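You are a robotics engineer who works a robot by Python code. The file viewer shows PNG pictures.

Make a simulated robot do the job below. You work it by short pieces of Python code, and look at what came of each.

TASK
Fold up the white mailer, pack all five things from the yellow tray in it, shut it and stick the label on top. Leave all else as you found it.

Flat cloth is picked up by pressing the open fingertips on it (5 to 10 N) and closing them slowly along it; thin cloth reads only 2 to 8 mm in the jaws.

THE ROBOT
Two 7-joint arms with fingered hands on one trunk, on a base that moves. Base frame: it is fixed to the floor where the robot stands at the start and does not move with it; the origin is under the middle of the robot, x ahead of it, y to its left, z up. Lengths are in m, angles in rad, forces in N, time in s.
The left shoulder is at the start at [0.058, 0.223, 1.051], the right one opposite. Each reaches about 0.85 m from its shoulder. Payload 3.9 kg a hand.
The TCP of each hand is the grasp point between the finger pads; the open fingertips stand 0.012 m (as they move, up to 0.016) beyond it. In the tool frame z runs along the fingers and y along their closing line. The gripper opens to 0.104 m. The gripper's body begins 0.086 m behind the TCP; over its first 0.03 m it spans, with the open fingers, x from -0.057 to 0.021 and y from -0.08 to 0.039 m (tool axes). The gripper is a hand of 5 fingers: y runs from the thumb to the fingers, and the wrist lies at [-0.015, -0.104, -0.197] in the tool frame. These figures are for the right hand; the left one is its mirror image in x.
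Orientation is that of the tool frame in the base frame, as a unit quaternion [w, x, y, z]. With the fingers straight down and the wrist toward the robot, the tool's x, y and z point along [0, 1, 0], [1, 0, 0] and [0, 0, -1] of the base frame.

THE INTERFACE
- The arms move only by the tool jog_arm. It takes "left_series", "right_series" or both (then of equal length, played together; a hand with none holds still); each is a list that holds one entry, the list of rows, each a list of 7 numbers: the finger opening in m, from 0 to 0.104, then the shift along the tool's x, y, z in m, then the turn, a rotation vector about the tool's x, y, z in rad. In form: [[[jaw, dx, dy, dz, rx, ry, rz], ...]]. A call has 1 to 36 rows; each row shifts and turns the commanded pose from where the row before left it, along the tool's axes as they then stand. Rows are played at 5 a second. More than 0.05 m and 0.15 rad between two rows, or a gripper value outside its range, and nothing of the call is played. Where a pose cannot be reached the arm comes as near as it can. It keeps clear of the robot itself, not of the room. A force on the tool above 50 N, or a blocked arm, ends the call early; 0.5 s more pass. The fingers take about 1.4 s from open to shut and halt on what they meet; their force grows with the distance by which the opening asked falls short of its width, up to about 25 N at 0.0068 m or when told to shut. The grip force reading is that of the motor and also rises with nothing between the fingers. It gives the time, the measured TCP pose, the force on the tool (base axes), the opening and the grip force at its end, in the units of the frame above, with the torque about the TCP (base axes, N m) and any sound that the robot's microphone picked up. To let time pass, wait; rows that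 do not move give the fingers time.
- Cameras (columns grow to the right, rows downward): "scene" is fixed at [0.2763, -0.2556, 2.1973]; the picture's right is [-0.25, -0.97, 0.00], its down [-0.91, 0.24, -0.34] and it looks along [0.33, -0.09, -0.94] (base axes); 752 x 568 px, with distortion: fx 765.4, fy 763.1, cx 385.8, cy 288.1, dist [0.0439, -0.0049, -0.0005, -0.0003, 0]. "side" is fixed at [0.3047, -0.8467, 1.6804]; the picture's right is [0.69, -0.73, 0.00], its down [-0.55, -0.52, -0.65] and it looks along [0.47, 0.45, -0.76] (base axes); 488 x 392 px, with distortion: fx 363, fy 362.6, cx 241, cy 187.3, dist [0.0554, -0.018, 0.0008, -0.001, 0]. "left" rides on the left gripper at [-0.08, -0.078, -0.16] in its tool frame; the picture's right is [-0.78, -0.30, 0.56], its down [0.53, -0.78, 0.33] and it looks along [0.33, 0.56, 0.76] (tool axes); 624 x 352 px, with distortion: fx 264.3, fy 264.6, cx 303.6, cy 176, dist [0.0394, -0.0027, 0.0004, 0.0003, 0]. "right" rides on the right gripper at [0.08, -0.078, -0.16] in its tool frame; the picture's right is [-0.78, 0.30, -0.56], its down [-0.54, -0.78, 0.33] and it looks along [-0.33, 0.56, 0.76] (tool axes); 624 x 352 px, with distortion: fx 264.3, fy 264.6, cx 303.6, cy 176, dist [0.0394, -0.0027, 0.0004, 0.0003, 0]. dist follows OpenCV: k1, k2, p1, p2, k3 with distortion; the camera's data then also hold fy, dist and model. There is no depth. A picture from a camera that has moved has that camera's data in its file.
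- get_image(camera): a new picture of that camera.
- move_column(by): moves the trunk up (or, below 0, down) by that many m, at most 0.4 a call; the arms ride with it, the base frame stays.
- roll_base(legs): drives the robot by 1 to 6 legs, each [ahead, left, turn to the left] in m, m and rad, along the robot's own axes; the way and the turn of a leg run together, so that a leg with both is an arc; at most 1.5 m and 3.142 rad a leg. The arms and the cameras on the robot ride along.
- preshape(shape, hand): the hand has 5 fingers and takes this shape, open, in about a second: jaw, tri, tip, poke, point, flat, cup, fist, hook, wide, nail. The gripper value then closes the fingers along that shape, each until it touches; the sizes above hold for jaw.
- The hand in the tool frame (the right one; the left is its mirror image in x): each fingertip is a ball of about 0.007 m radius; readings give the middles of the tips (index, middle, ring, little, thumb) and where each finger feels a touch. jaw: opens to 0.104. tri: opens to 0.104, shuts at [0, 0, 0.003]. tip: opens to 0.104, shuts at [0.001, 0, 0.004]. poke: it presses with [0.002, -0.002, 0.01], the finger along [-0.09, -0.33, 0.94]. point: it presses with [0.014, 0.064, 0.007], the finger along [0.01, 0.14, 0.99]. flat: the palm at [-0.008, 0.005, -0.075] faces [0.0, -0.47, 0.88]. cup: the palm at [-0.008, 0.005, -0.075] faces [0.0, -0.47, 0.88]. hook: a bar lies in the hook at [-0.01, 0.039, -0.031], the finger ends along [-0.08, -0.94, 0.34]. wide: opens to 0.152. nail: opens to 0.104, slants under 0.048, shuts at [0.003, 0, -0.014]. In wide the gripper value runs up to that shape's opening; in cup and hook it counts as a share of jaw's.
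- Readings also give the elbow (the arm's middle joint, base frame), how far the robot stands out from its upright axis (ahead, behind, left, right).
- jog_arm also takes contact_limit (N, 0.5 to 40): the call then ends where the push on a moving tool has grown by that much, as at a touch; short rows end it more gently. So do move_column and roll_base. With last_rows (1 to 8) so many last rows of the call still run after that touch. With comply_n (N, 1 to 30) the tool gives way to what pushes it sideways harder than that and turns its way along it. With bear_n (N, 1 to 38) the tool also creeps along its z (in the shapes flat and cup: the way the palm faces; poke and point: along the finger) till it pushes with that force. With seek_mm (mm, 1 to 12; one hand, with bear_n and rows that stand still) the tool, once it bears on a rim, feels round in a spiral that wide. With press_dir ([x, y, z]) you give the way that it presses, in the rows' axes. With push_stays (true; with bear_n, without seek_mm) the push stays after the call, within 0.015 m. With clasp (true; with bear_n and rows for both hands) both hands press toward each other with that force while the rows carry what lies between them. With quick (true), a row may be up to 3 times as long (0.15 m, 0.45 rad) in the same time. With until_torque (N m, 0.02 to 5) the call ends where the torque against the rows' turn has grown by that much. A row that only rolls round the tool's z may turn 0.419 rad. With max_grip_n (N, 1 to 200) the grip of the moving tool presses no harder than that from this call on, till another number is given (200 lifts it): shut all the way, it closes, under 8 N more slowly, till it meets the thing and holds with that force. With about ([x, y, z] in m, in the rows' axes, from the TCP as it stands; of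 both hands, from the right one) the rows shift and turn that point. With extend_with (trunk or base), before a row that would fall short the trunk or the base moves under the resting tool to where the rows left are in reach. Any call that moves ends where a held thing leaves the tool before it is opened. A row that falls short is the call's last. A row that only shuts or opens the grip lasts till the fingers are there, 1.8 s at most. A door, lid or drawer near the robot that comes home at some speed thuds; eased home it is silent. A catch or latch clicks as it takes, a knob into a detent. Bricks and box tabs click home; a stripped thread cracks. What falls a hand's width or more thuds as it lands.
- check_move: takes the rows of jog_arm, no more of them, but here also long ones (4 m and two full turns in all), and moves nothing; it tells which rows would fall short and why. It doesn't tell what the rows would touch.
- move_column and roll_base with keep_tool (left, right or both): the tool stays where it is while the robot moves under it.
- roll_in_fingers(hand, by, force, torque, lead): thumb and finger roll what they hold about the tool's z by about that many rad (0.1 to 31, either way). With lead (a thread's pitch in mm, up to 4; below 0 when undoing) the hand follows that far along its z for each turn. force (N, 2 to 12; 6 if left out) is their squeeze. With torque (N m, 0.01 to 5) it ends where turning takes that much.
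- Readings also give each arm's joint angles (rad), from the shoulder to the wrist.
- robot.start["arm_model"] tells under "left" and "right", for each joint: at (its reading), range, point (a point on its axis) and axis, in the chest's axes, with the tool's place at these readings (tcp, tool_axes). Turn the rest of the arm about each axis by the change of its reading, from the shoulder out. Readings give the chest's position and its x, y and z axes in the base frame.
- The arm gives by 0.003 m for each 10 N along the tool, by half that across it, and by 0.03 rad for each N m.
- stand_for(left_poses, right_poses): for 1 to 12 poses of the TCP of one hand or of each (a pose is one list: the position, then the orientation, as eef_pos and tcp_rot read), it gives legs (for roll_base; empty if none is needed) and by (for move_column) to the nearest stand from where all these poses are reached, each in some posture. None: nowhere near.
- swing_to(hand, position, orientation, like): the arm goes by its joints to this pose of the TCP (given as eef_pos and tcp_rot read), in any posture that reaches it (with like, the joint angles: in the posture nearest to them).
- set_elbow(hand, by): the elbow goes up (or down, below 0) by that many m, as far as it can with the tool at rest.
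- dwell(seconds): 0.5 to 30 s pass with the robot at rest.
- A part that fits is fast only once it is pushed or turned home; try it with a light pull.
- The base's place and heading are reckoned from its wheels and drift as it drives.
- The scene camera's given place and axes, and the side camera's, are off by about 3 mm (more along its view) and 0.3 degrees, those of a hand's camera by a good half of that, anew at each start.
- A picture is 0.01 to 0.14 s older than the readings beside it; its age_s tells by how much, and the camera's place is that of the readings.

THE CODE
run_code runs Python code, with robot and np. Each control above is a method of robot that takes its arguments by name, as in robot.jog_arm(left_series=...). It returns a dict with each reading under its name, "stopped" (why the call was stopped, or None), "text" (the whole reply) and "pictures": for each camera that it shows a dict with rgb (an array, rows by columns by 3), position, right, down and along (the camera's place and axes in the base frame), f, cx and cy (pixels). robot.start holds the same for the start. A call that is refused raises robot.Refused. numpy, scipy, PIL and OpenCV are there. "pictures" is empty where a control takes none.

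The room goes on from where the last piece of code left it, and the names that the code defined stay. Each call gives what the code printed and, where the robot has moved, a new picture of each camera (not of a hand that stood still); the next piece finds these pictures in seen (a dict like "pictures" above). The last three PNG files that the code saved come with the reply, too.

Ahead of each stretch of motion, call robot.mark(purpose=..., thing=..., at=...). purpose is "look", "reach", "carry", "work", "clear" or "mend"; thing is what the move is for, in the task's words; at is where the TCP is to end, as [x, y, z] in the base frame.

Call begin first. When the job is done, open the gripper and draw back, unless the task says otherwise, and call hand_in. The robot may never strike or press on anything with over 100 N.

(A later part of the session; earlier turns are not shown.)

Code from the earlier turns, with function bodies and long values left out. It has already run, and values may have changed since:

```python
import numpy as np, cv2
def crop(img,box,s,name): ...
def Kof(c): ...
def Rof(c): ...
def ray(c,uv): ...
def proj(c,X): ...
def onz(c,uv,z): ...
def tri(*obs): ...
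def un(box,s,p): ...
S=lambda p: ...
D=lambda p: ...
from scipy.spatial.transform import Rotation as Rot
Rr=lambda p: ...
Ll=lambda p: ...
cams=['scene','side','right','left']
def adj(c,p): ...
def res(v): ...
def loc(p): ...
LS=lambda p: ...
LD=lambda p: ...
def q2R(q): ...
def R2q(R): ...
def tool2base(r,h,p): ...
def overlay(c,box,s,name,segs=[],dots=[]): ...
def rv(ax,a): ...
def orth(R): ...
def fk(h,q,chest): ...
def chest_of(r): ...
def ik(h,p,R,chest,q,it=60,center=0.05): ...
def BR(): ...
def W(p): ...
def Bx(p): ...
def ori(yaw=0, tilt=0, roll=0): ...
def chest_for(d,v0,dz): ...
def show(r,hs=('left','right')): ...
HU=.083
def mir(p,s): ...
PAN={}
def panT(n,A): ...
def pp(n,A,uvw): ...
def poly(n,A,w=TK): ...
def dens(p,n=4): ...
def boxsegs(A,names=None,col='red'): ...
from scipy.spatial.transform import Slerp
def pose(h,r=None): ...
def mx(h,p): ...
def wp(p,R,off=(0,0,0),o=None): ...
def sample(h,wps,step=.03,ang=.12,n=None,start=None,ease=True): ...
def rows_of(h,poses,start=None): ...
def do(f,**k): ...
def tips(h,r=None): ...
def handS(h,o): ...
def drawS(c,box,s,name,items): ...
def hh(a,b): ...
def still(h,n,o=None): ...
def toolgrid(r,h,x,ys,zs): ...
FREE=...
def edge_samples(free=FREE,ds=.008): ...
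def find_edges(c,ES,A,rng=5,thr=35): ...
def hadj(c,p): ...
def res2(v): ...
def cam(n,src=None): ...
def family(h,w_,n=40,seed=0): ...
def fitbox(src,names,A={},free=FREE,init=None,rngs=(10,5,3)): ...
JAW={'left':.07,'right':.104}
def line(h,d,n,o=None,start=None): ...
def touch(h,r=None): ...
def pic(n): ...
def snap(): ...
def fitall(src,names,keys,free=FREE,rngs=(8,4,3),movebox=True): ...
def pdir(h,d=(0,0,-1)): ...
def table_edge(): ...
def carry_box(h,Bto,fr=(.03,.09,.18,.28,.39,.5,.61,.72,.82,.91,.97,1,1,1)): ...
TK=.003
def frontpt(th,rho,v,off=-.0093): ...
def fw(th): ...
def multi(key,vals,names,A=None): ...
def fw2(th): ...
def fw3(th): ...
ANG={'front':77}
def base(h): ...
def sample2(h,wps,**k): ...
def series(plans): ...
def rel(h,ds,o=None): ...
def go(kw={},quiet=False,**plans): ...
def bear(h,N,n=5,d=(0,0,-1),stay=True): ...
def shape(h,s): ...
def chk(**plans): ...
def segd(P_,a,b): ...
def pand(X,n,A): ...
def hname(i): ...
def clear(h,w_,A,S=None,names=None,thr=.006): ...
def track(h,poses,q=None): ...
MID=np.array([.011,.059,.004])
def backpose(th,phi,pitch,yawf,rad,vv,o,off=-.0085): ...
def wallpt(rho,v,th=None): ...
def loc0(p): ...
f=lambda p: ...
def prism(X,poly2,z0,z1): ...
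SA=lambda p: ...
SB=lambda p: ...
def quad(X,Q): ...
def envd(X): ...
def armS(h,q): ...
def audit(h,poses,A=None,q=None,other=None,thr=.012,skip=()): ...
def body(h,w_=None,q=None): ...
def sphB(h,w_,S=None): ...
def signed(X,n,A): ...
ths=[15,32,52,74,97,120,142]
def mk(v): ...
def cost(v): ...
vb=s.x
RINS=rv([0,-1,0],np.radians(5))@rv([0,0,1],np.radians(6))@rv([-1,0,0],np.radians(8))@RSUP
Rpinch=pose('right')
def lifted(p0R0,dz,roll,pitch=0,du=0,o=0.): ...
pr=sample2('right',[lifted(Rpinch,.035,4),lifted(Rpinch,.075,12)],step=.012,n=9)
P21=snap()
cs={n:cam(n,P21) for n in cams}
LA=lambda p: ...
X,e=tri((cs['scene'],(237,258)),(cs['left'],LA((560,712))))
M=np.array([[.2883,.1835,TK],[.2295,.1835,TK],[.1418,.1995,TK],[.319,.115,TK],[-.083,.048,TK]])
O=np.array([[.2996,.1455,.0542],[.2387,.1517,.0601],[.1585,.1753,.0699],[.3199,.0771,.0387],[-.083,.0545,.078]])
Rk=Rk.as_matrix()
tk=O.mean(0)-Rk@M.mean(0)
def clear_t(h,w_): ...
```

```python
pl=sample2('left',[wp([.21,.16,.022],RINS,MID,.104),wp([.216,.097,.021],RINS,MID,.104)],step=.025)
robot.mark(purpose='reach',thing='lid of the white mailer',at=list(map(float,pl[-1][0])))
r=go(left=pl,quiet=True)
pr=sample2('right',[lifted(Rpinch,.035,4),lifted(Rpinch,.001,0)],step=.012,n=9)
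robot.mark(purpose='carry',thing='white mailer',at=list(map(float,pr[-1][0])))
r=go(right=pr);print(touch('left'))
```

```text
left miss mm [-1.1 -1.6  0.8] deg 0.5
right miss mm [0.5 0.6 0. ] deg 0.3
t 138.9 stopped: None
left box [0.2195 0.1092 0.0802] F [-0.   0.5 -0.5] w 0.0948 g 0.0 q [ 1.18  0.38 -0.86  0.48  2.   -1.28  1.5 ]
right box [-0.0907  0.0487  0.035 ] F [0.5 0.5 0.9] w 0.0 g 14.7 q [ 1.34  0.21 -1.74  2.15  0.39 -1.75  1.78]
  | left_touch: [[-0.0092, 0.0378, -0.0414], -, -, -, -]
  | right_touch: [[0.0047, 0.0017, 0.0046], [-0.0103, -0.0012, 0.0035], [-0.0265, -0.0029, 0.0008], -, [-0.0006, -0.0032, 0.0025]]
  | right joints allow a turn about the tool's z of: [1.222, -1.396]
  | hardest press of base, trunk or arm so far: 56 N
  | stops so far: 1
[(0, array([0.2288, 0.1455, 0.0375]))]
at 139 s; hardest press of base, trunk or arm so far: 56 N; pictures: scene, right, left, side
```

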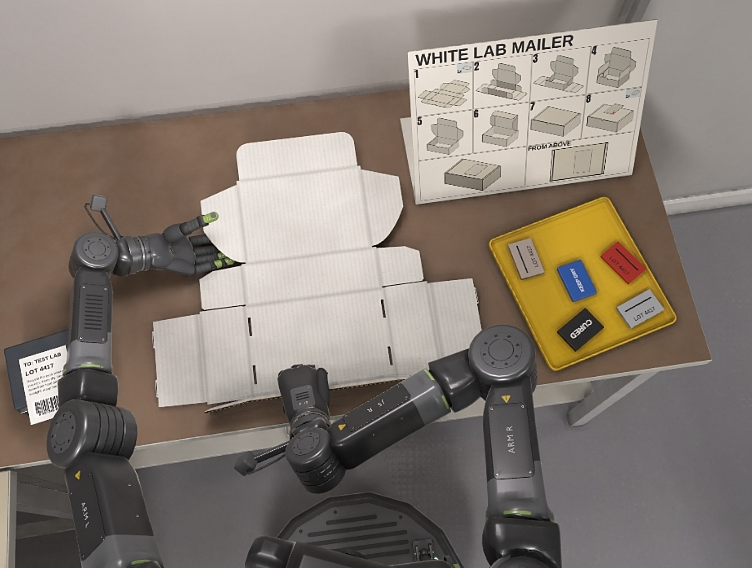

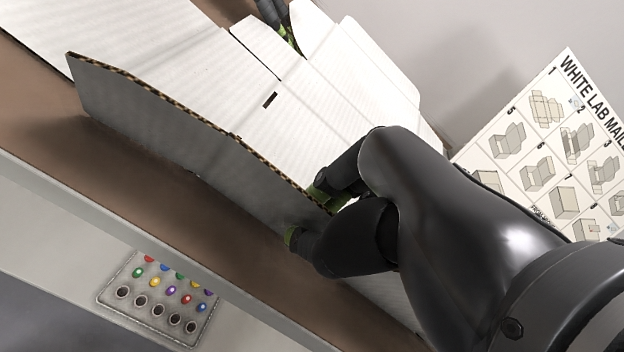

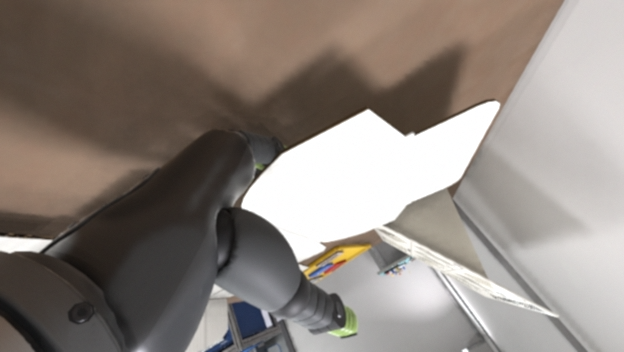

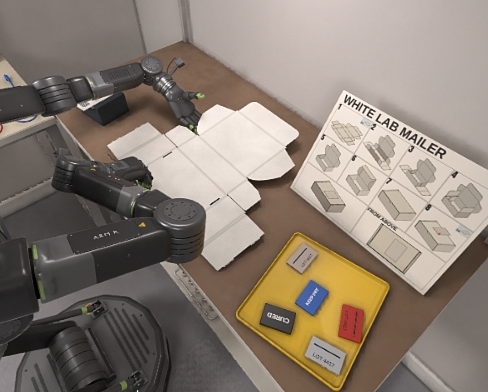

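```python
pr=sample2('right',[wp([-.091,.049,.034],ori(-2,10),o=.05),wp([-.094,.048,.026],ori(-5,3),o=.104)],n=7)
if chk(right=pr):
    robot.mark(purpose='work',thing='base of the white mailer',at=list(map(float,W([-.094,.048,.012]))))
    r=go(dict(max_grip_n=200),right=pr,quiet=True)
    r=bear('right',18,n=7);show(r);print(touch('right'),tips('right'),touch('left'))
P22=snap()
FR3=[f for f in FREE if f[0] in('inL','inR')]
fitbox(P22,['scene','side','right'],free=FR3,init=(.003,-.012,-.10),rngs=(10,6,3))
overlay(cam('scene',P22),(120,110,520,450),3.5,'a.png',boxsegs(dict(ANG,back=12)))
```

```text
every row is in reach
right miss mm [ 1.8 -0.3  0.2] deg 0.1
t 144.8 stopped: None
left box [0.2176 0.1105 0.0801] F [ 0.6  0.3 -2.5] w 0.0945 g 0.0 q [ 1.18  0.39 -0.86  0.49  2.   -1.28  1.51]
right box [-0.0918  0.0485  0.0089] F [-5.  -1.  16.8] w 0.0955 g 0.1 q [ 1.29  0.19 -1.69  2.05  0.5  -1.74  1.79]
  | left_mean force: [0.13, 0.12, -1.68]
  | left_touch: [[-0.0046, 0.0466, 0.005], -, -, [0.0431, 0.0512, -0.0188], -]
  | right_mean force: [-2.37, -0.4, 8.8]
  | right_still pressing with: 18
  | right_touch: [-, [-0.0101, 0.0619, 0.0117], -, -, -]
  | right joints allow a turn about the tool's z of: [1.222, -1.396]
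  | hardest press of base, trunk or arm so far: 56 N
  | stops so far: 1
[(1, array([-0.0303,  0.0326,  0.0027]))] [[-0.0324  0.0486  0.0108]
 [-0.0335  0.0317  0.0103]
 [-0.0358  0.0153  0.0145]
 [-0.0406  0.0002  0.0323]
 [-0.1504  0.0536  0.0032]] [(0, array([0.2272, 0.0995, 0.0353])), (3, array([0.1783, 0.1177, 0.0232]))]
fit [ 0.672  -0.2472 -0.109 ] [41, 49, 2] med 0.12217351609178174 vs start [-0.0354 -0.045  -0.001 ] 0.7555860793272376
at 145 s; hardest press of base, trunk or arm so far: 56 N; pictures: scene, right, side, a.png
```

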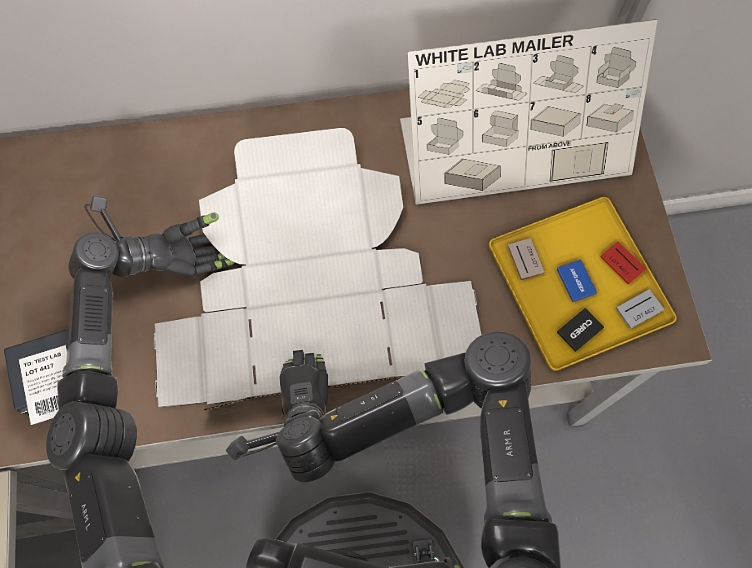

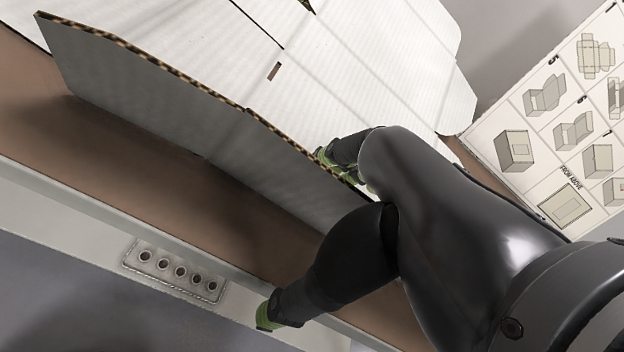

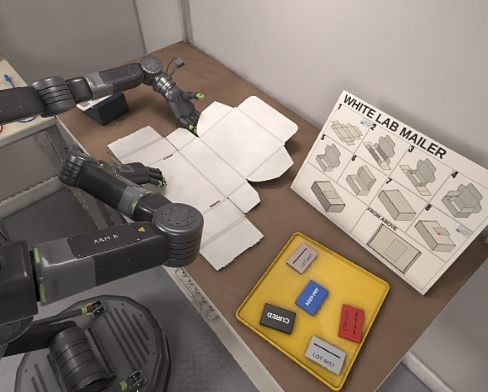

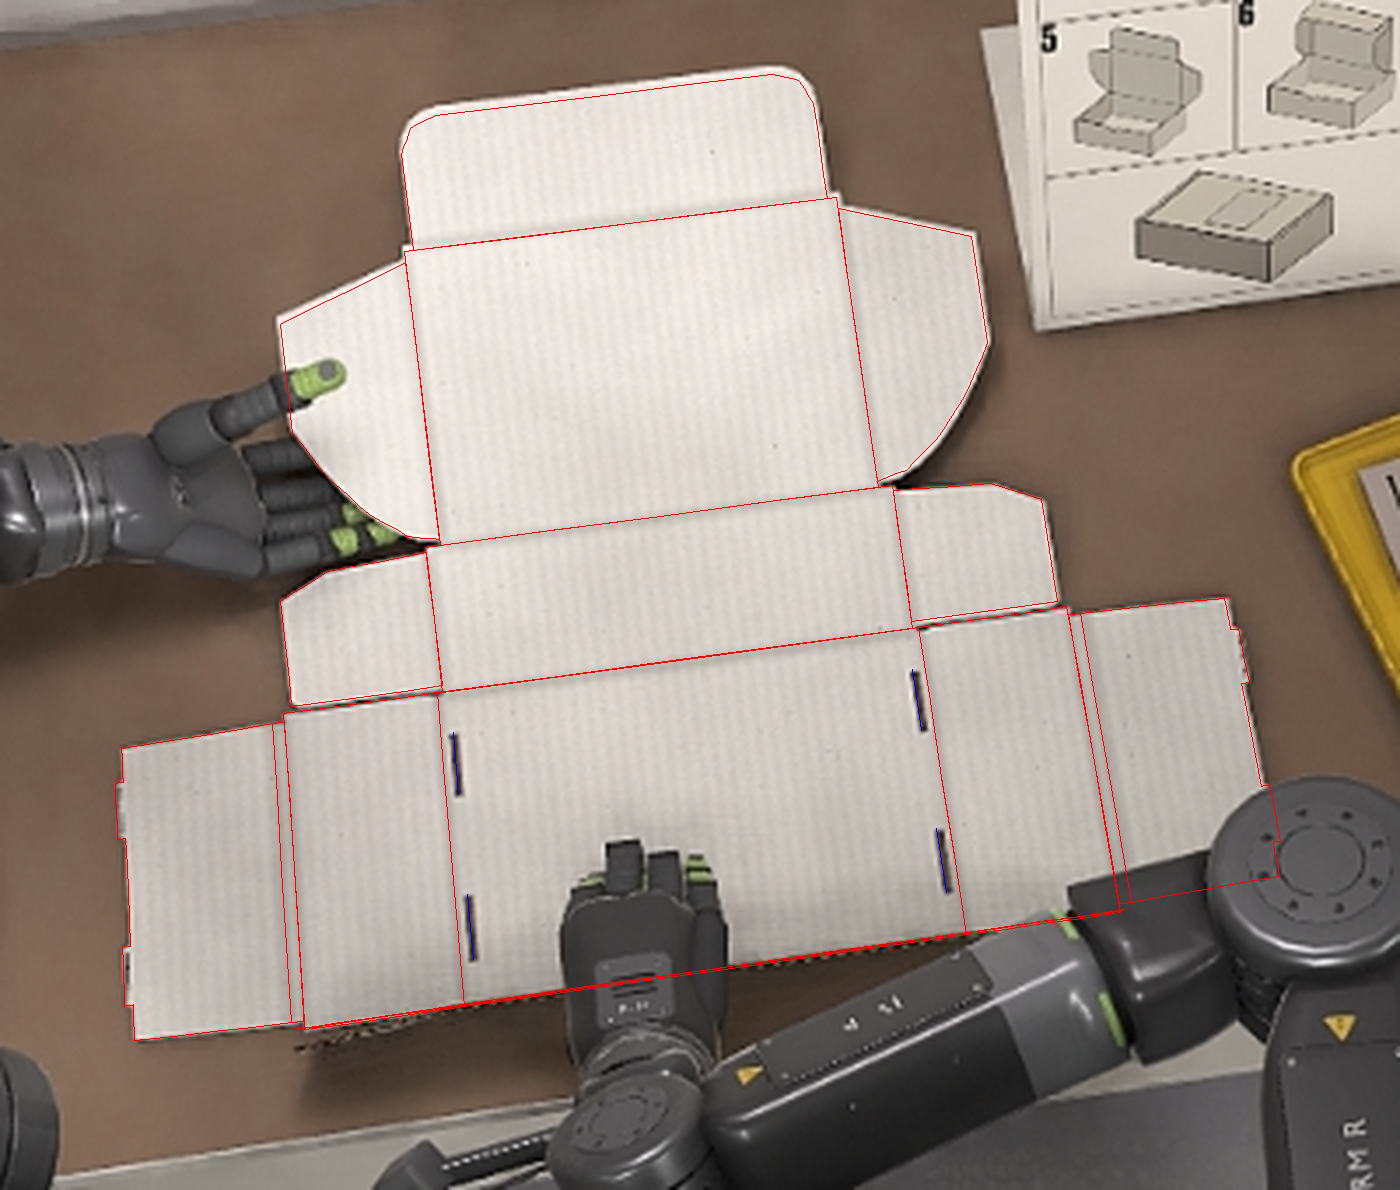

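```python
print(tips('left'),tips('right')[1])
vb[0:5:1][3:]=[.128,.104]
wsB=mk(vb)
def interp_back(th):
    k=min(np.searchsorted(ths,th,side='right')-1,len(ths)-2);k=max(k,0);a=(th-ths[k])/(ths[k+1]-ths[k])
    R=Slerp([0,1],Rot.from_matrix([BR().T@wsB[k][1],BR().T@wsB[k+1][1]]))([np.clip(a,0,1)]).as_matrix()[0]
    V=vb.reshape(7,5);rad=V[k,3]+(V[k+1,3]-V[k,3])*a;t=np.radians(th);off=-.007
    return wp([HU+rad*np.cos(t)-off*np.sin(t),.103,.0015+rad*np.sin(t)+off*np.cos(t)],R,MID,.104)
tl=[24,31,39,47,55,63,71,79,87,94,99,101,101,101]
pl=sample2('left',[interp_back(13),interp_back(18)],step=.012,ang=.08,ease=False)
n0=len(pl);pl+=[interp_back(t) for t in tl]
audit('left',pl,[dict(ANG,back=t) for t in [14]*n0+tl],other=body('right'),thr=.02,skip=('outL','inL','stripL','base'))
if chk(left=pl):
    robot.mark(purpose='work',thing='back wall of the white mailer',at=list(map(float,interp_back(140)[0])))
    r=go(left=pl);print(touch('left'),tips('left'),touch('right'))
```

```text
[[0.2215 0.1311 0.0313]
 [0.207  0.1257 0.0199]
 [0.1893 0.1262 0.0184]
 [0.1717 0.1432 0.0188]
 [0.2034 0.1467 0.1393]] [-0.0317  0.0363  0.0103]
left ik err 0.000 margin 0.20 elbow z 0.13..0.22 {'table': '3mm row1 l3', 'back': '8mm row6 l0', 'lid': '-9mm row4 r0', 'earBL': '3mm row0 l4', 'dustL': '-11mm row5 i4'}
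every row is in reach
Traceback (most recent call last):
  File "code63", line 16, in <module>
    r=go(left=pl);print(touch('left'),tips('left'),touch('right'))
  File "code51", line 17, in go
    r=robot.jog_arm(**series(plans),**kw);LAST['r']=r
Refused: row 9 steps farther than a row can; nothing moved
at 147 s; hardest press of base, trunk or arm so far: 56 N; pictures: scene, side
```

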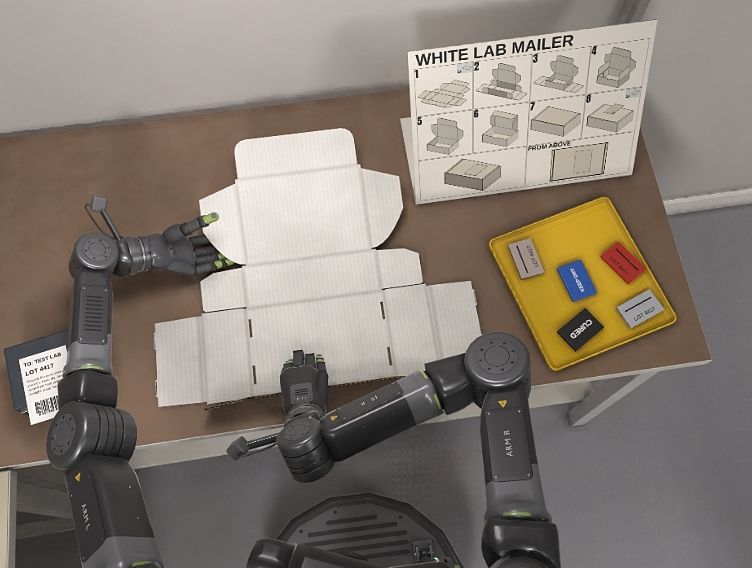

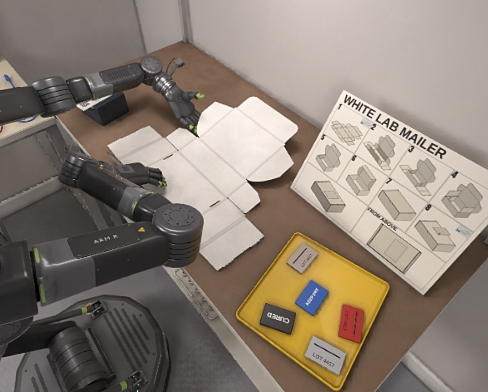

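```python
def subdiv(h,pl,step=.045,ang=.14):
    p,R=base(h);o=JAW[h];out=[]
    for p1,R1,o1 in pl:
        rvv=Rot.from_matrix(R.T@R1).as_rotvec();n=int(max(1,np.ceil(np.linalg.norm(p1-p)/step),np.ceil(np.linalg.norm(rvv)/ang)))
        for i in range(1,n+1): out.append((p+(p1-p)*i/n,R@Rot.from_rotvec(rvv*i/n).as_matrix(),o+(o1-o)*i/n))
        p,R,o=p1,R1,o1
    return out
pl=sample2('left',[interp_back(13),interp_back(18)],step=.012,ang=.08,ease=False)+[interp_back(t) for t in list(np.linspace(23,98,13))+[101,101,101]]
pl=subdiv('left',pl);print(len(pl))
r=go(left=pl);print(touch('left'),tips('left'),touch('right'))
```

```text
21
left miss mm [ 1.6 -0.8 -0.9] deg 0.4
t 153.9 stopped: None
left box [0.0239 0.1294 0.1375] F [ 1.9 -0.1  1.1] w 0.0945 g 0.1 q [ 0.9   0.72 -0.66  1.41  1.96 -1.31  0.45]
right box [-0.0877  0.0474  0.0076] F [ 5.5 -1.4 18.1] w 0.0959 g 0.0 q [ 1.29  0.19 -1.7   2.05  0.49 -1.74  1.79]
  | left_mean force: [1.19, -0.09, 1.3]
  | left_touch: [[-0.0032, 0.0458, 0.0082], -, [0.0295, 0.0569, 0.0047], -, -]
  | right_mean force: [4.82, -2.01, 17.48]
  | right_still pressing with: 18
  | right_touch: [-, [-0.0095, 0.0631, 0.011], -, -, -]
  | left joints allow a turn about the tool's z of: [1.396, -1.92]
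  | hardest press of base, trunk or arm so far: 56 N
  | stops so far: 1
[(0, array([0.0574, 0.0994, 0.1252])), (2, array([0.0681, 0.1114, 0.0945]))] [[ 0.0648  0.0993  0.127 ]
 [ 0.0717  0.1011  0.11  ]
 [ 0.0742  0.1125  0.0983]
 [ 0.0806  0.135   0.0908]
 [-0.0265  0.1581  0.1527]] [(1, array([-0.0237,  0.0383,  0.003 ]))]
at 154 s; hardest press of base, trunk or arm so far: 56 N; pictures: scene, right, left, side
```

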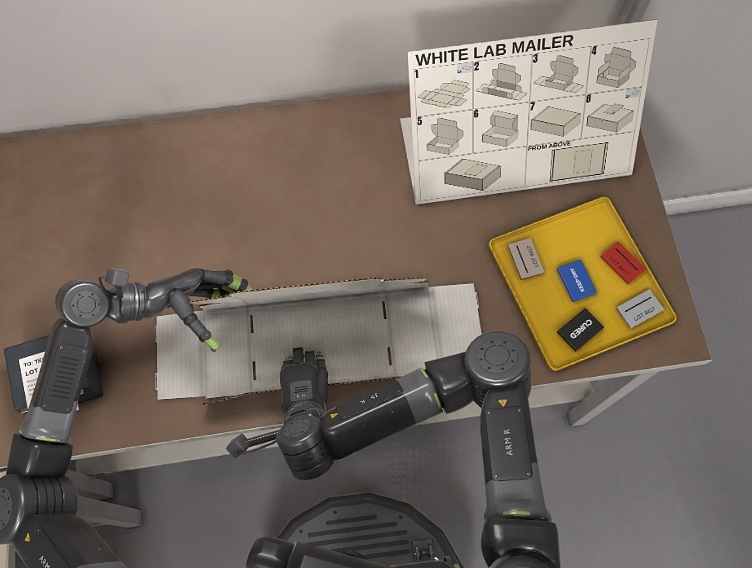

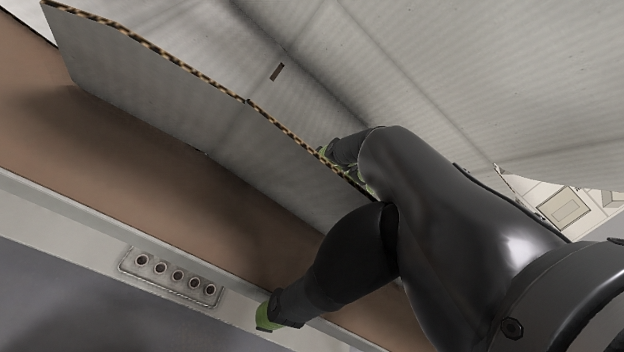

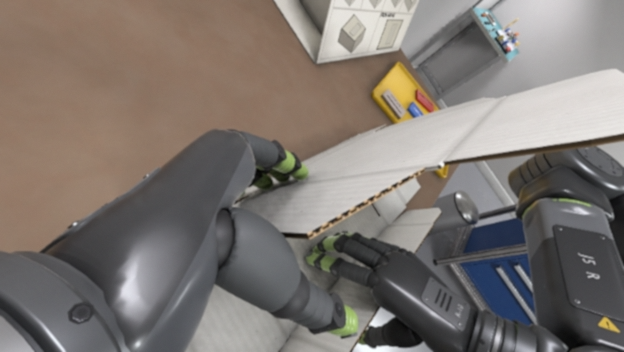

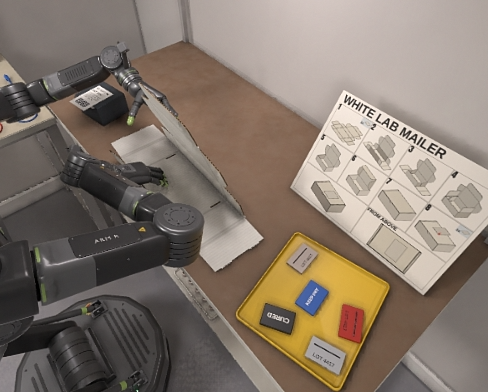

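```python
P23=snap();fitbox(P23,['scene','side'],free=FR3,rngs=(8,5,3))
ANG.update(back=98,lid=2)
overlay(cam('side',P23),(100,70,290,280),5,'a.png',boxsegs(ANG))
overlay(cam('right',P23),(0,0,624,352),2,'b.png',multi('front',[68,72,76],['front','earFL'])+multi('back',[92,96,100],['back']))
Rb=body('right')
for th in(125,130,135,140,144):
    A=dict(ANG,back=th,lid=0);print(th,{n:round(float((pand(Bx(Rb[:,:3]),n,A)-Rb[:,3]).min()*1e3)) for n in('back','lid','tuck','dustL','dustR')})
print(tips('left'),tips('right')[1])
```

```text
fit [ 0.6755 -0.2498 -0.1423] [28, 43] med 0.142582288968721 vs start [-0.0316 -0.0471 -0.001 ] -1.1545955779616037
125 {'back': 68, 'lid': 56, 'tuck': 59, 'dustL': 82, 'dustR': 81}
130 {'back': 62, 'lid': 45, 'tuck': 33, 'dustL': 74, 'dustR': 68}
135 {'back': 57, 'lid': 34, 'tuck': 9, 'dustL': 64, 'dustR': 57}
140 {'back': 52, 'lid': 18, 'tuck': -12, 'dustL': 55, 'dustR': 50}
144 {'back': 48, 'lid': 4, 'tuck': -22, 'dustL': 48, 'dustR': 48}
[[ 0.0576  0.1034  0.127 ]
 [ 0.0644  0.1055  0.11  ]
 [ 0.0666  0.1169  0.0983]
 [ 0.0722  0.1396  0.0908]
 [-0.0356  0.1591  0.1527]] [-0.0323  0.0379  0.0092]
at 156 s; hardest press of base, trunk or arm so far: 56 N; pictures: a.png, b.png
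```

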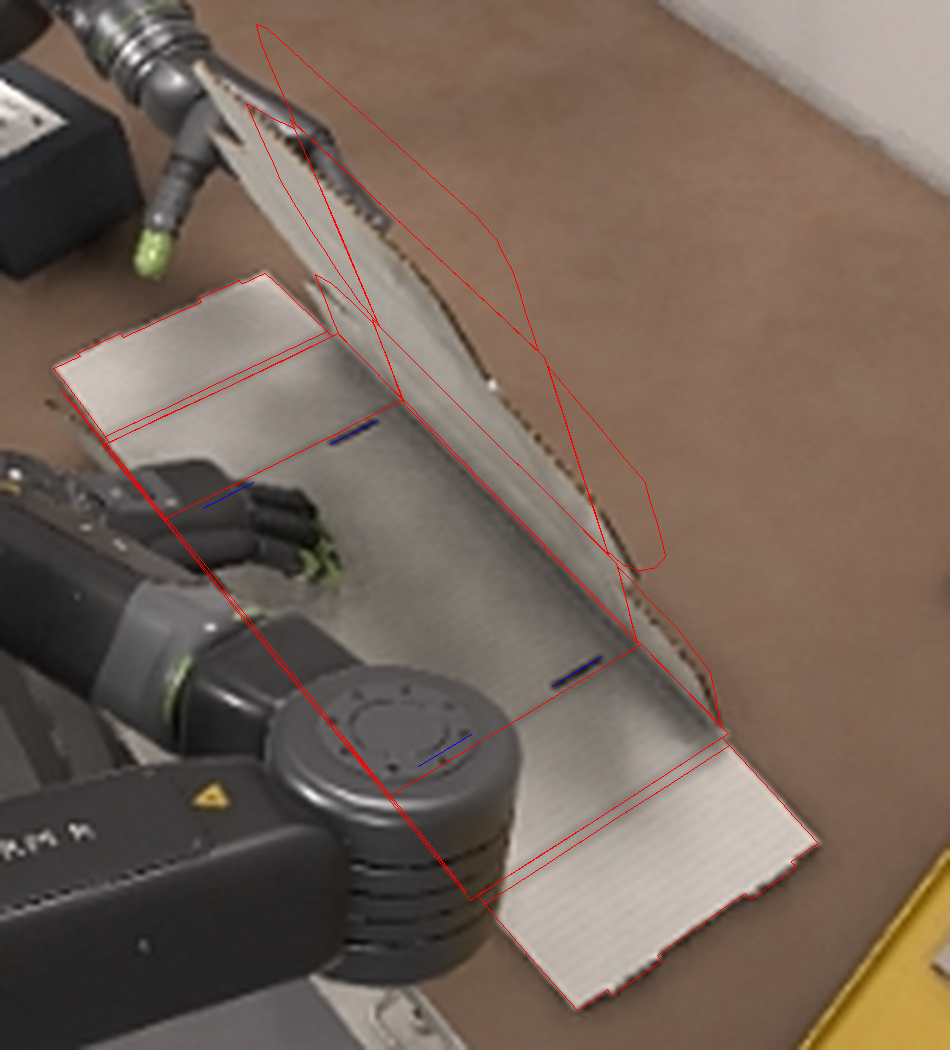

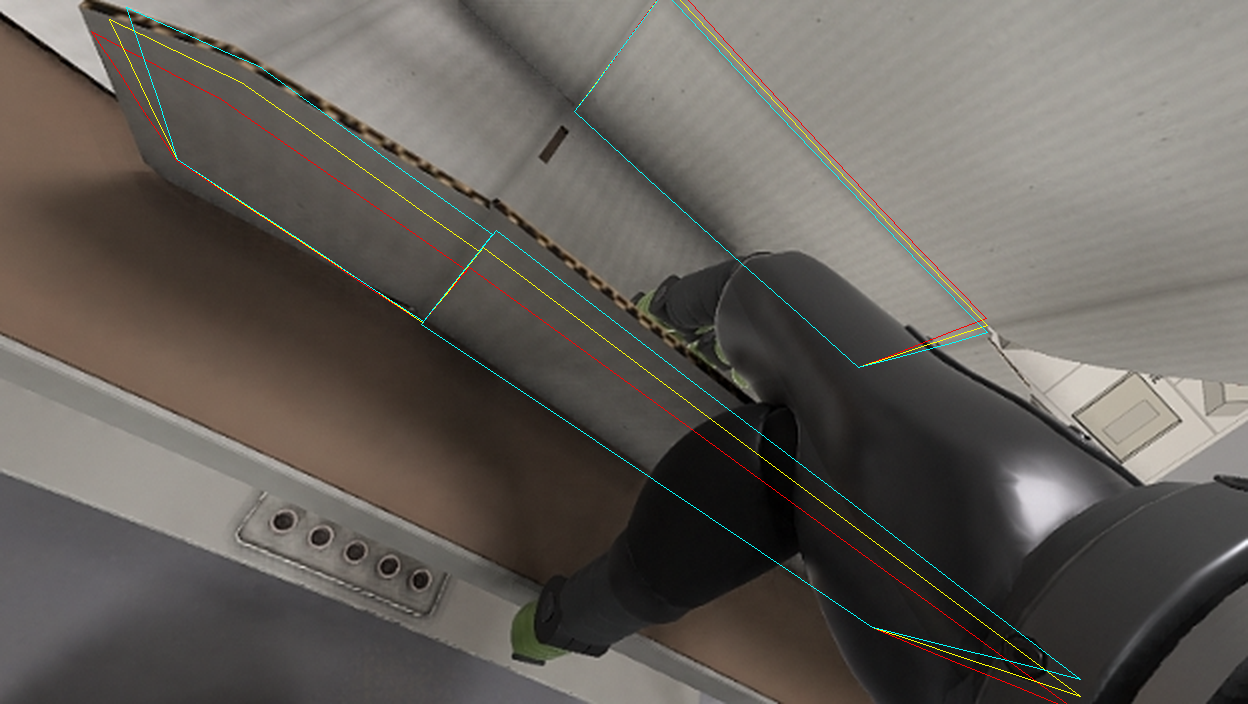

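```python
wsB=mk(vb)
tl=[106,112,118,124,129,133,136,139,141,141]
pl=subdiv('left',[interp_back(t) for t in tl])
audit('left',pl,None,other=body('right'),thr=.03)
r=go(dict(contact_limit=6),left=pl);print(touch('left'),tips('left'),touch('right'))
P24=snap();fitbox(P24,['scene','side'],free=FR3,rngs=(5,3))
overlay(cam('side',P24),(60,70,290,280),5,'a.png',multi('back',[130,135,140,145],['back','earBR','earBL']))
```

```text
left ik err 0.000 margin 0.65 elbow z 0.13..0.15 {}
left miss mm [0.8 1.2 7.8] deg 1.1
t 162.2 stopped: stopped in row 10 (left hand): the force on the tool changed by as much as was asked; the commanded pose now lies on the row's line, as far along as the tool got
left box [-0.036   0.1391  0.0844] F [2.  0.7 2.4] w 0.0955 g 0.0 q [ 0.73  0.8  -0.62  1.64  1.87 -1.22 -0.  ]
right box [-0.0942  0.0467  0.0077] F [ 2.3 -1.  17.7] w 0.0959 g 0.1 q [ 1.29  0.19 -1.7   2.05  0.49 -1.74  1.79]
  | left_touch: [[-0.0036, 0.0489, 0.0096], [0.012, 0.0562, 0.0092], [0.0281, 0.0564, 0.0047], -, [-0.0092, -0.0359, -0.0475]]
  | right_still pressing with: 18
  | right_touch: [-, [-0.0111, 0.0614, 0.0108], -, -, -]
  | left joints allow a turn about the tool's z of: [1.396, -3.142]
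  | hardest press of base, trunk or arm so far: 56 N
  | stops so far: 1
  | stopped in row 10 (left hand): the force on the tool changed by as much as was asked; the commanded pose now lies on the row's line, as far along as the tool got
[(0, array([-0.0045,  0.1003,  0.0829])), (1, array([0.0085, 0.1036, 0.0721])), (2, array([0.0181, 0.1141, 0.0634])), (4, array([-0.0465,  0.1853,  0.1216]))] [[-0.0003  0.1007  0.0881]
 [ 0.0127  0.1036  0.0764]
 [ 0.0225  0.1137  0.0667]
 [ 0.0357  0.1351  0.0678]
 [-0.0822  0.177   0.0806]] [(1, array([-0.0316,  0.0384,  0.0031]))]
fit [ 0.6745 -0.2498 -0.1421] [16, 26] med 0.14381779080341353 vs start [-0.0326 -0.0472 -0.001 ] -1.145136307949719
at 162 s; hardest press of base, trunk or arm so far: 56 N; pictures: scene, left, side, a.png
```

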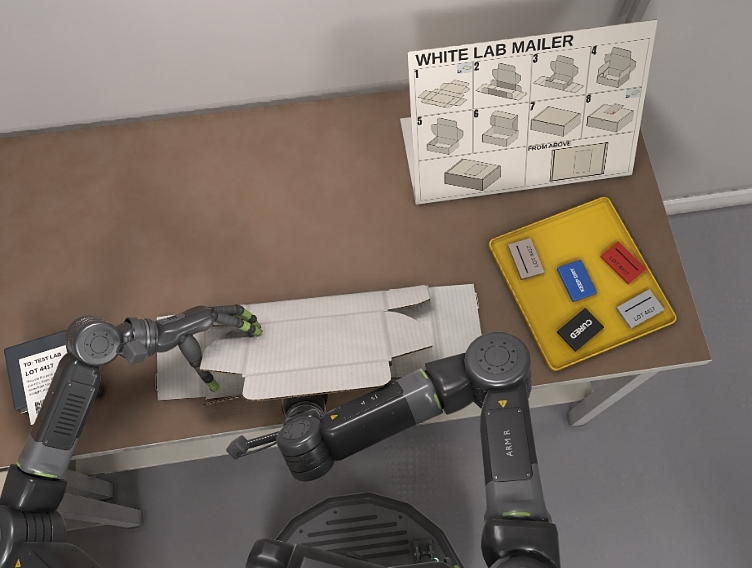

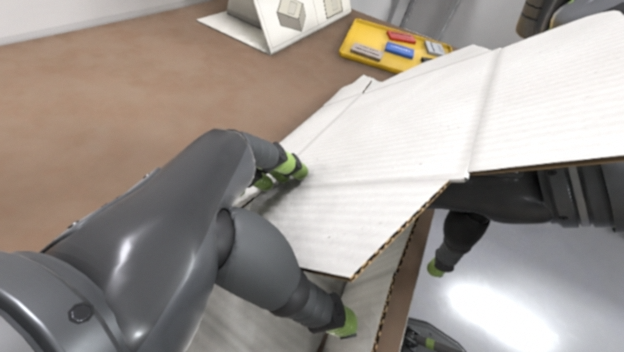

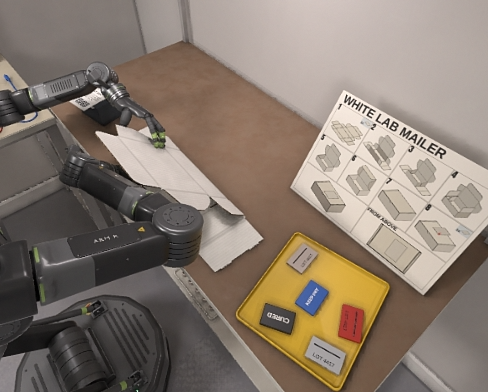

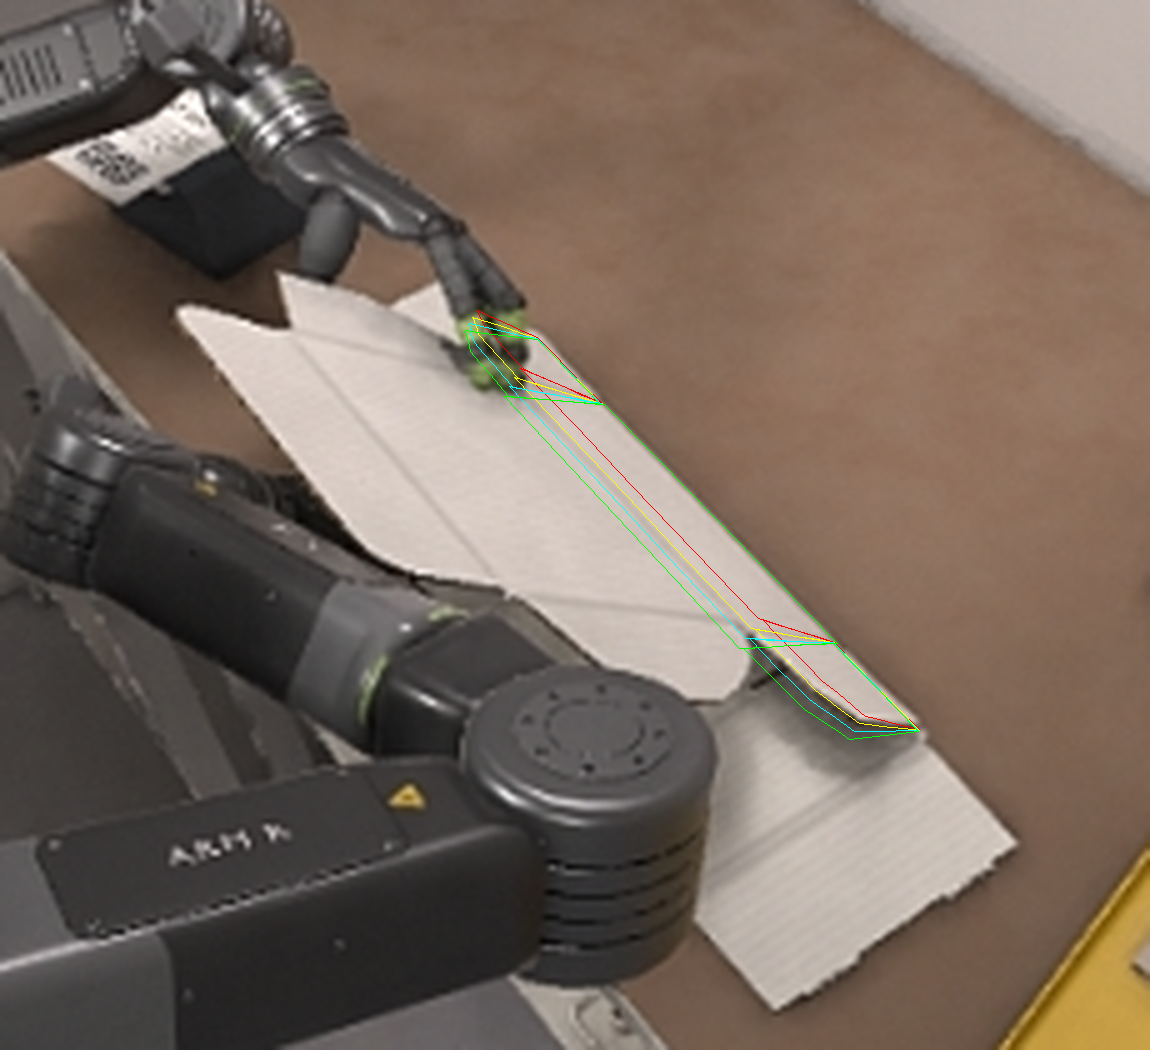

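```python
tl=[132,124,114,103,92,81,71,63,57,54]
pl=subdiv('left',[interp_back(t) for t in tl]);pl+=[pl[-1]]
audit('left',pl,None,other=body('right'),thr=.03)
robot.mark(purpose='clear',thing='back wall of the white mailer',at=list(map(float,pl[-1][0])))
r=go(left=pl);print(touch('left'),len(pl))
P25=snap();fitbox(P25,['scene','side'],free=FR3,rngs=(5,3));ANG.update(back=66,lid=0)
overlay(cam('side',P25),(100,60,300,280),5,'a.png',multi('back',[60,65,70,75],['back','lid','earBR','tuck']))
```

```text
left ik err 0.000 margin 0.35 elbow z 0.14..0.21 {}
left miss mm [ 2.6  0.4 -2.5] deg 0.4
t 166.2 stopped: None
left box [0.1391 0.128  0.1443] F [ 0.9  0.4 -1.4] w 0.0949 g 0.1 q [ 1.25  0.32 -0.71  0.36  2.04 -1.6   0.68]
right box [-0.0927  0.0463  0.0077] F [ 2.1 -1.9 17.4] w 0.0955 g 0.0 q [ 1.29  0.19 -1.7   2.05  0.49 -1.74  1.79]
  | right_still pressing with: 18
  | right_touch: [-, [-0.0109, 0.0605, 0.0113], -, -, -]
  | left joints allow a turn about the tool's z of: [0.873, 0.0]
  | hardest press of base, trunk or arm so far: 56 N
  | stops so far: 1
None 16
fit [ 0.6747 -0.2492 -0.1422] [40, 49] med 0.11630403126635613 vs start [-0.0326 -0.0466 -0.001 ] -1.147930247281028
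at 166 s; hardest press of base, trunk or arm so far: 56 N; pictures: scene, left, side, a.png
```

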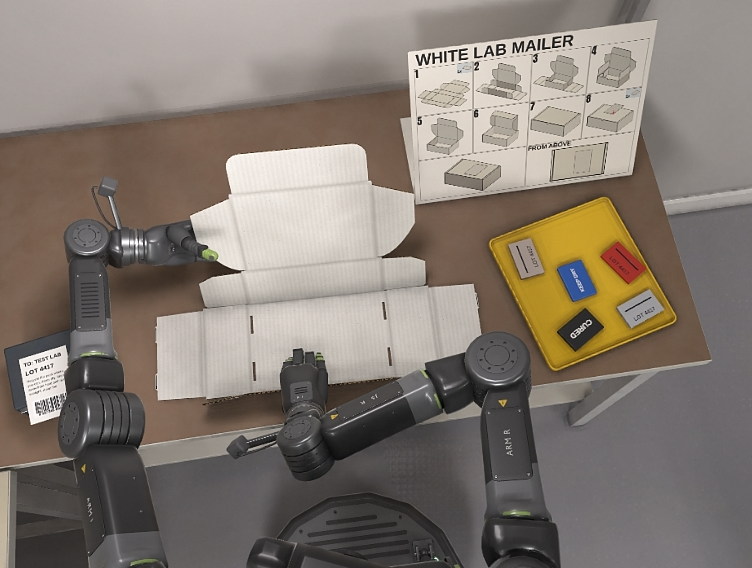

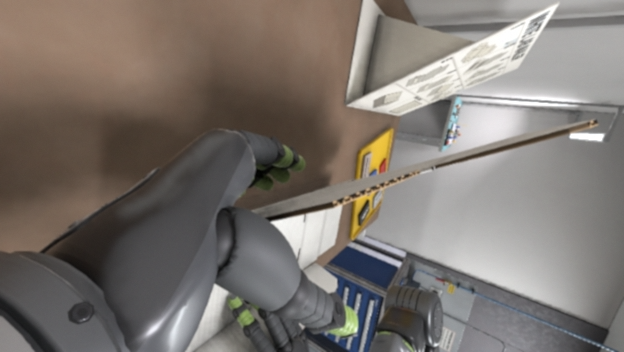

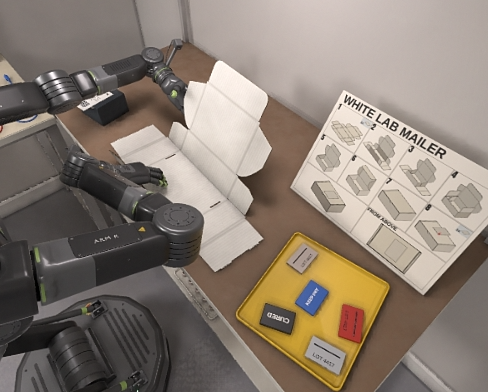

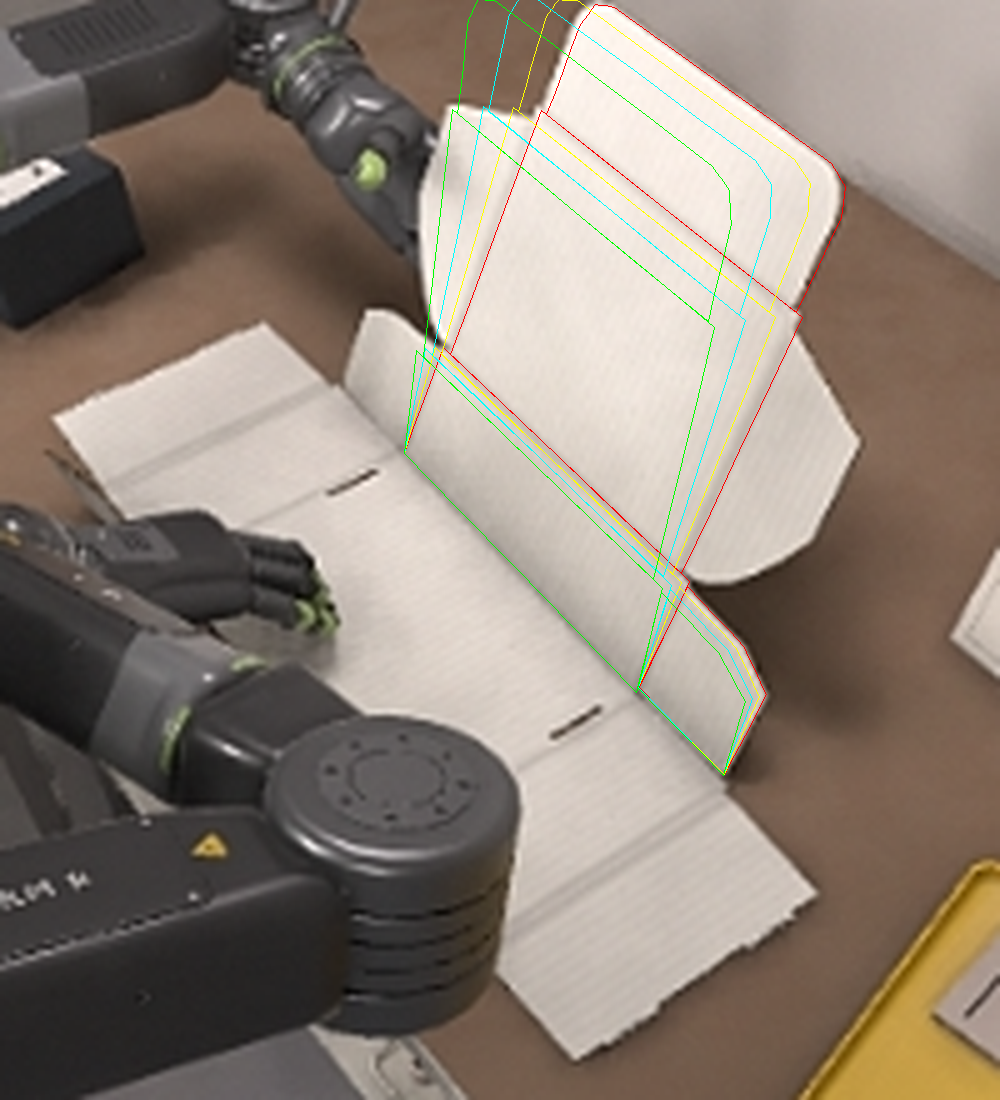

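```python
ANG.update(back=61,lid=0,front=79)
def lidgrip(th,rad,vv,o,dn=12,h='left'):
    t=np.radians(th);e=np.array([np.cos(t),0,np.sin(t)]);y=np.array([np.sin(t),0,-np.cos(t)]);s=1 if h=='left' else -1
    z=np.array([0,-s,0])*np.cos(np.radians(dn))-e*np.sin(np.radians(dn));R=np.array([np.cross(y,z),y,z]).T
    return wp(np.array([HU,vv,.0015])+rad*e,R,(0,0,.003),o)
pl=sample2('left',[lidgrip(61,.15,.15,.1,14),lidgrip(61,.235,.145,.085,12),lidgrip(61,.284,.115,.06,12),lidgrip(61,.286,.055,.045,12)],step=.03)
audit('left',pl,ANG,other=body('right'),thr=.015)
arc=[lidgrip(t,.286,.055,0.) for t in np.linspace(61,89,8)]
audit('left',arc,None,other=body('right'),thr=.03)
print(len(pl),chk(left=pl+arc))
```

```text
left ik err 0.000 margin 0.41 elbow z 0.15..0.24 {'dustL': '14mm row0 palm'}
left ik err 0.000 margin 0.72 elbow z 0.16..0.25 {}
every row is in reach
15 True
at 169 s; hardest press of base, trunk or arm so far: 56 N; pictures: scene, side
```

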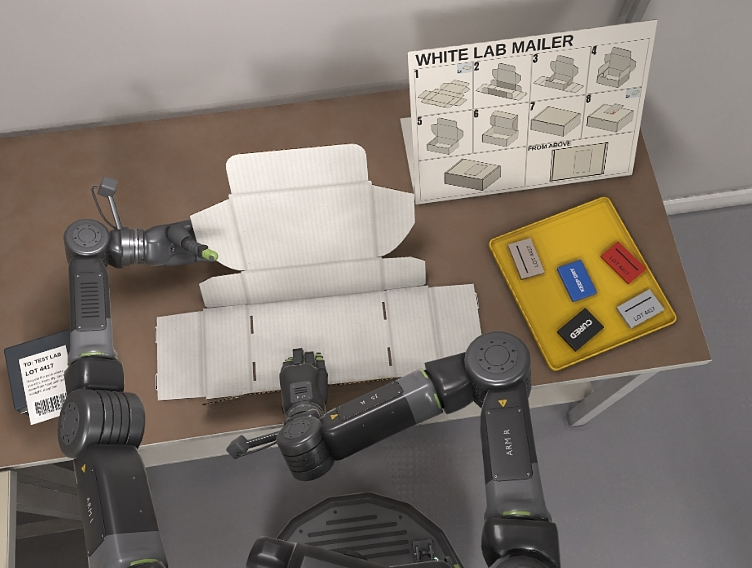

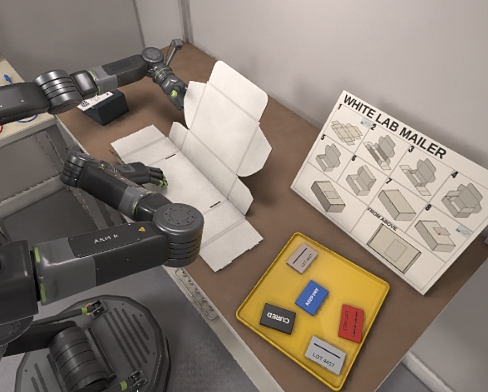

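```python
import inspect
S=snap()
crop(S['scene']['rgb'],(150,60,752,480),2,'a.png')
crop(S['side']['rgb'],(0,60,488,392),2.4,'b.png')
crop(S['left']['rgb'],(0,0,624,352),1.6,'c.png')
print(tips('right'),tips('left'))
print(PAN)
```

```text
[[-0.034   0.0537  0.0103]
 [-0.0333  0.037   0.0101]
 [-0.0329  0.0203  0.0141]
 [-0.0358  0.0047  0.0318]
 [-0.1511  0.0442  0.0005]] [[0.1762 0.1018 0.1075]
 [0.1644 0.1021 0.0952]
 [0.1539 0.1086 0.0846]
 [0.1489 0.1301 0.0713]
 [0.1036 0.1499 0.187 ]]
{'base': (None, None, None, [(-0.083, -0.1255), (0.083, -0.1255), (0.083, 0.1255), (-0.083, 0.1255)]), 'front': ('base', (-0.083, 0), (-1, 0), [(-0.083, -0.1225), (-0.1595, -0.1225), (-0.1595, 0.1225), (-0.083, 0.1225)]), 'back': ('base', (0.083, 0), (1, 0), [(0.083, -0.1225), (0.16, -0.1225), (0.16, 0.1225), (0.083, 0.1225)]), 'lid': ('back', (0.16, 0), (1, 0), [(0.16, -0.115), (0.319, -0.115), (0.319, 0.115), (0.16, 0.115)]), 'tuck': ('lid', (0.319, 0), (1, 0), [(0.319, -0.11), (0.372, -0.11), (0.386, -0.104), (0.391, -0.09), (0.391, 0.09), (0.386, 0.104), (0.372, 0.11), (0.319, 0.11)]), 'earFL': ('front', (0, 0.1225), (0, 1), [(-0.0865, 0.1225), (-0.0865, 0.1995), (-0.1413, 0.1995), (-0.154, 0.1737), (-0.157, 0.1225)]), 'earBL': ('back', (0, 0.1225), (0, 1), [(0.0865, 0.1225), (0.0865, 0.1995), (0.1418, 0.1995), (0.154, 0.1737), (0.157, 0.1225)]), 'outL': ('base', (0, 0.1255), (0, 1), [(-0.083, 0.1255), (-0.083, 0.204), (0.083, 0.204), (0.083, 0.1255)]), 'stripL': ('outL', (0, 0.204), (0, 1), [(-0.0785, 0.204), (-0.0785, 0.2102), (0.0785, 0.2102), (0.0785, 0.204)]), 'inL': ('stripL', (0, 0.2102), (0, 1), [(-0.0785, 0.2102), (-0.076, 0.2865), (-0.058, 0.2865), (-0.058, 0.2905), (-0.028, 0.2905), (-0.028, 0.2865), (0.028, 0.2865), (0.028, 0.2905), (0.058, 0.2905), (0.058, 0.2865),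 (0.076, 0.2865), (0.0785, 0.2102)]), 'dustL': ('lid', (0, 0.115), (0, 1), [(0.163, 0.115), (0.167, 0.131), (0.181, 0.149), (0.202, 0.167), (0.2295, 0.1835), (0.2883, 0.1835), (0.313, 0.115)]), 'earFR': ('front', (0, -0.1225), (0, -1), [(-0.0865, -0.1225), (-0.0865, -0.1995), (-0.1413, -0.1995), (-0.154, -0.1737), (-0.157, -0.1225)]), 'earBR': ('back', (0, -0.1225), (0, -1), [(0.0865, -0.1225), (0.0865, -0.1995), (0.1418, -0.1995), (0.154, -0.1737), (0.157, -0.1225)]), 'outR': ('base', (0, -0.1255), (0, -1), [(-0.083, -0.1255), (-0.083, -0.204), (0.083, -0.204), (0.083, -0.1255)]), 'stripR': ('outR', (0, -0.204), (0, -1), [(-0.0785, -0.204), (-0.0785, -0.2102), (0.0785, -0.2102), (0.0785, -0.204)]), 'inR': ('stripR', (0, -0.2102), (0, -1), [(-0.0785, -0.2102), (-0.076, -0.2865), (-0.058, -0.2865), (-0.058, -0.2905), (-0.028, -0.2905), (-0.028, -0.2865), (0.028, -0.2865), (0.028, -0.2905), (0.058, -0.2905), (0.058, -0.2865), (0.076, -0.2865), (0.0785, -0.2102)]), 'dustR': ('lid', (0, -0.115), (0, -1), [(0.163, -0.115), (0.167, -0.131), (0.181, -0.149), (0.202, -0.167), (0.2295, -0.1835), (0.2883, -0.1835), (0.313, -0.115)])}
at 171 s; hardest press of base, trunk or arm so far: 56 N; pictures: a.png, b.png, c.png
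```

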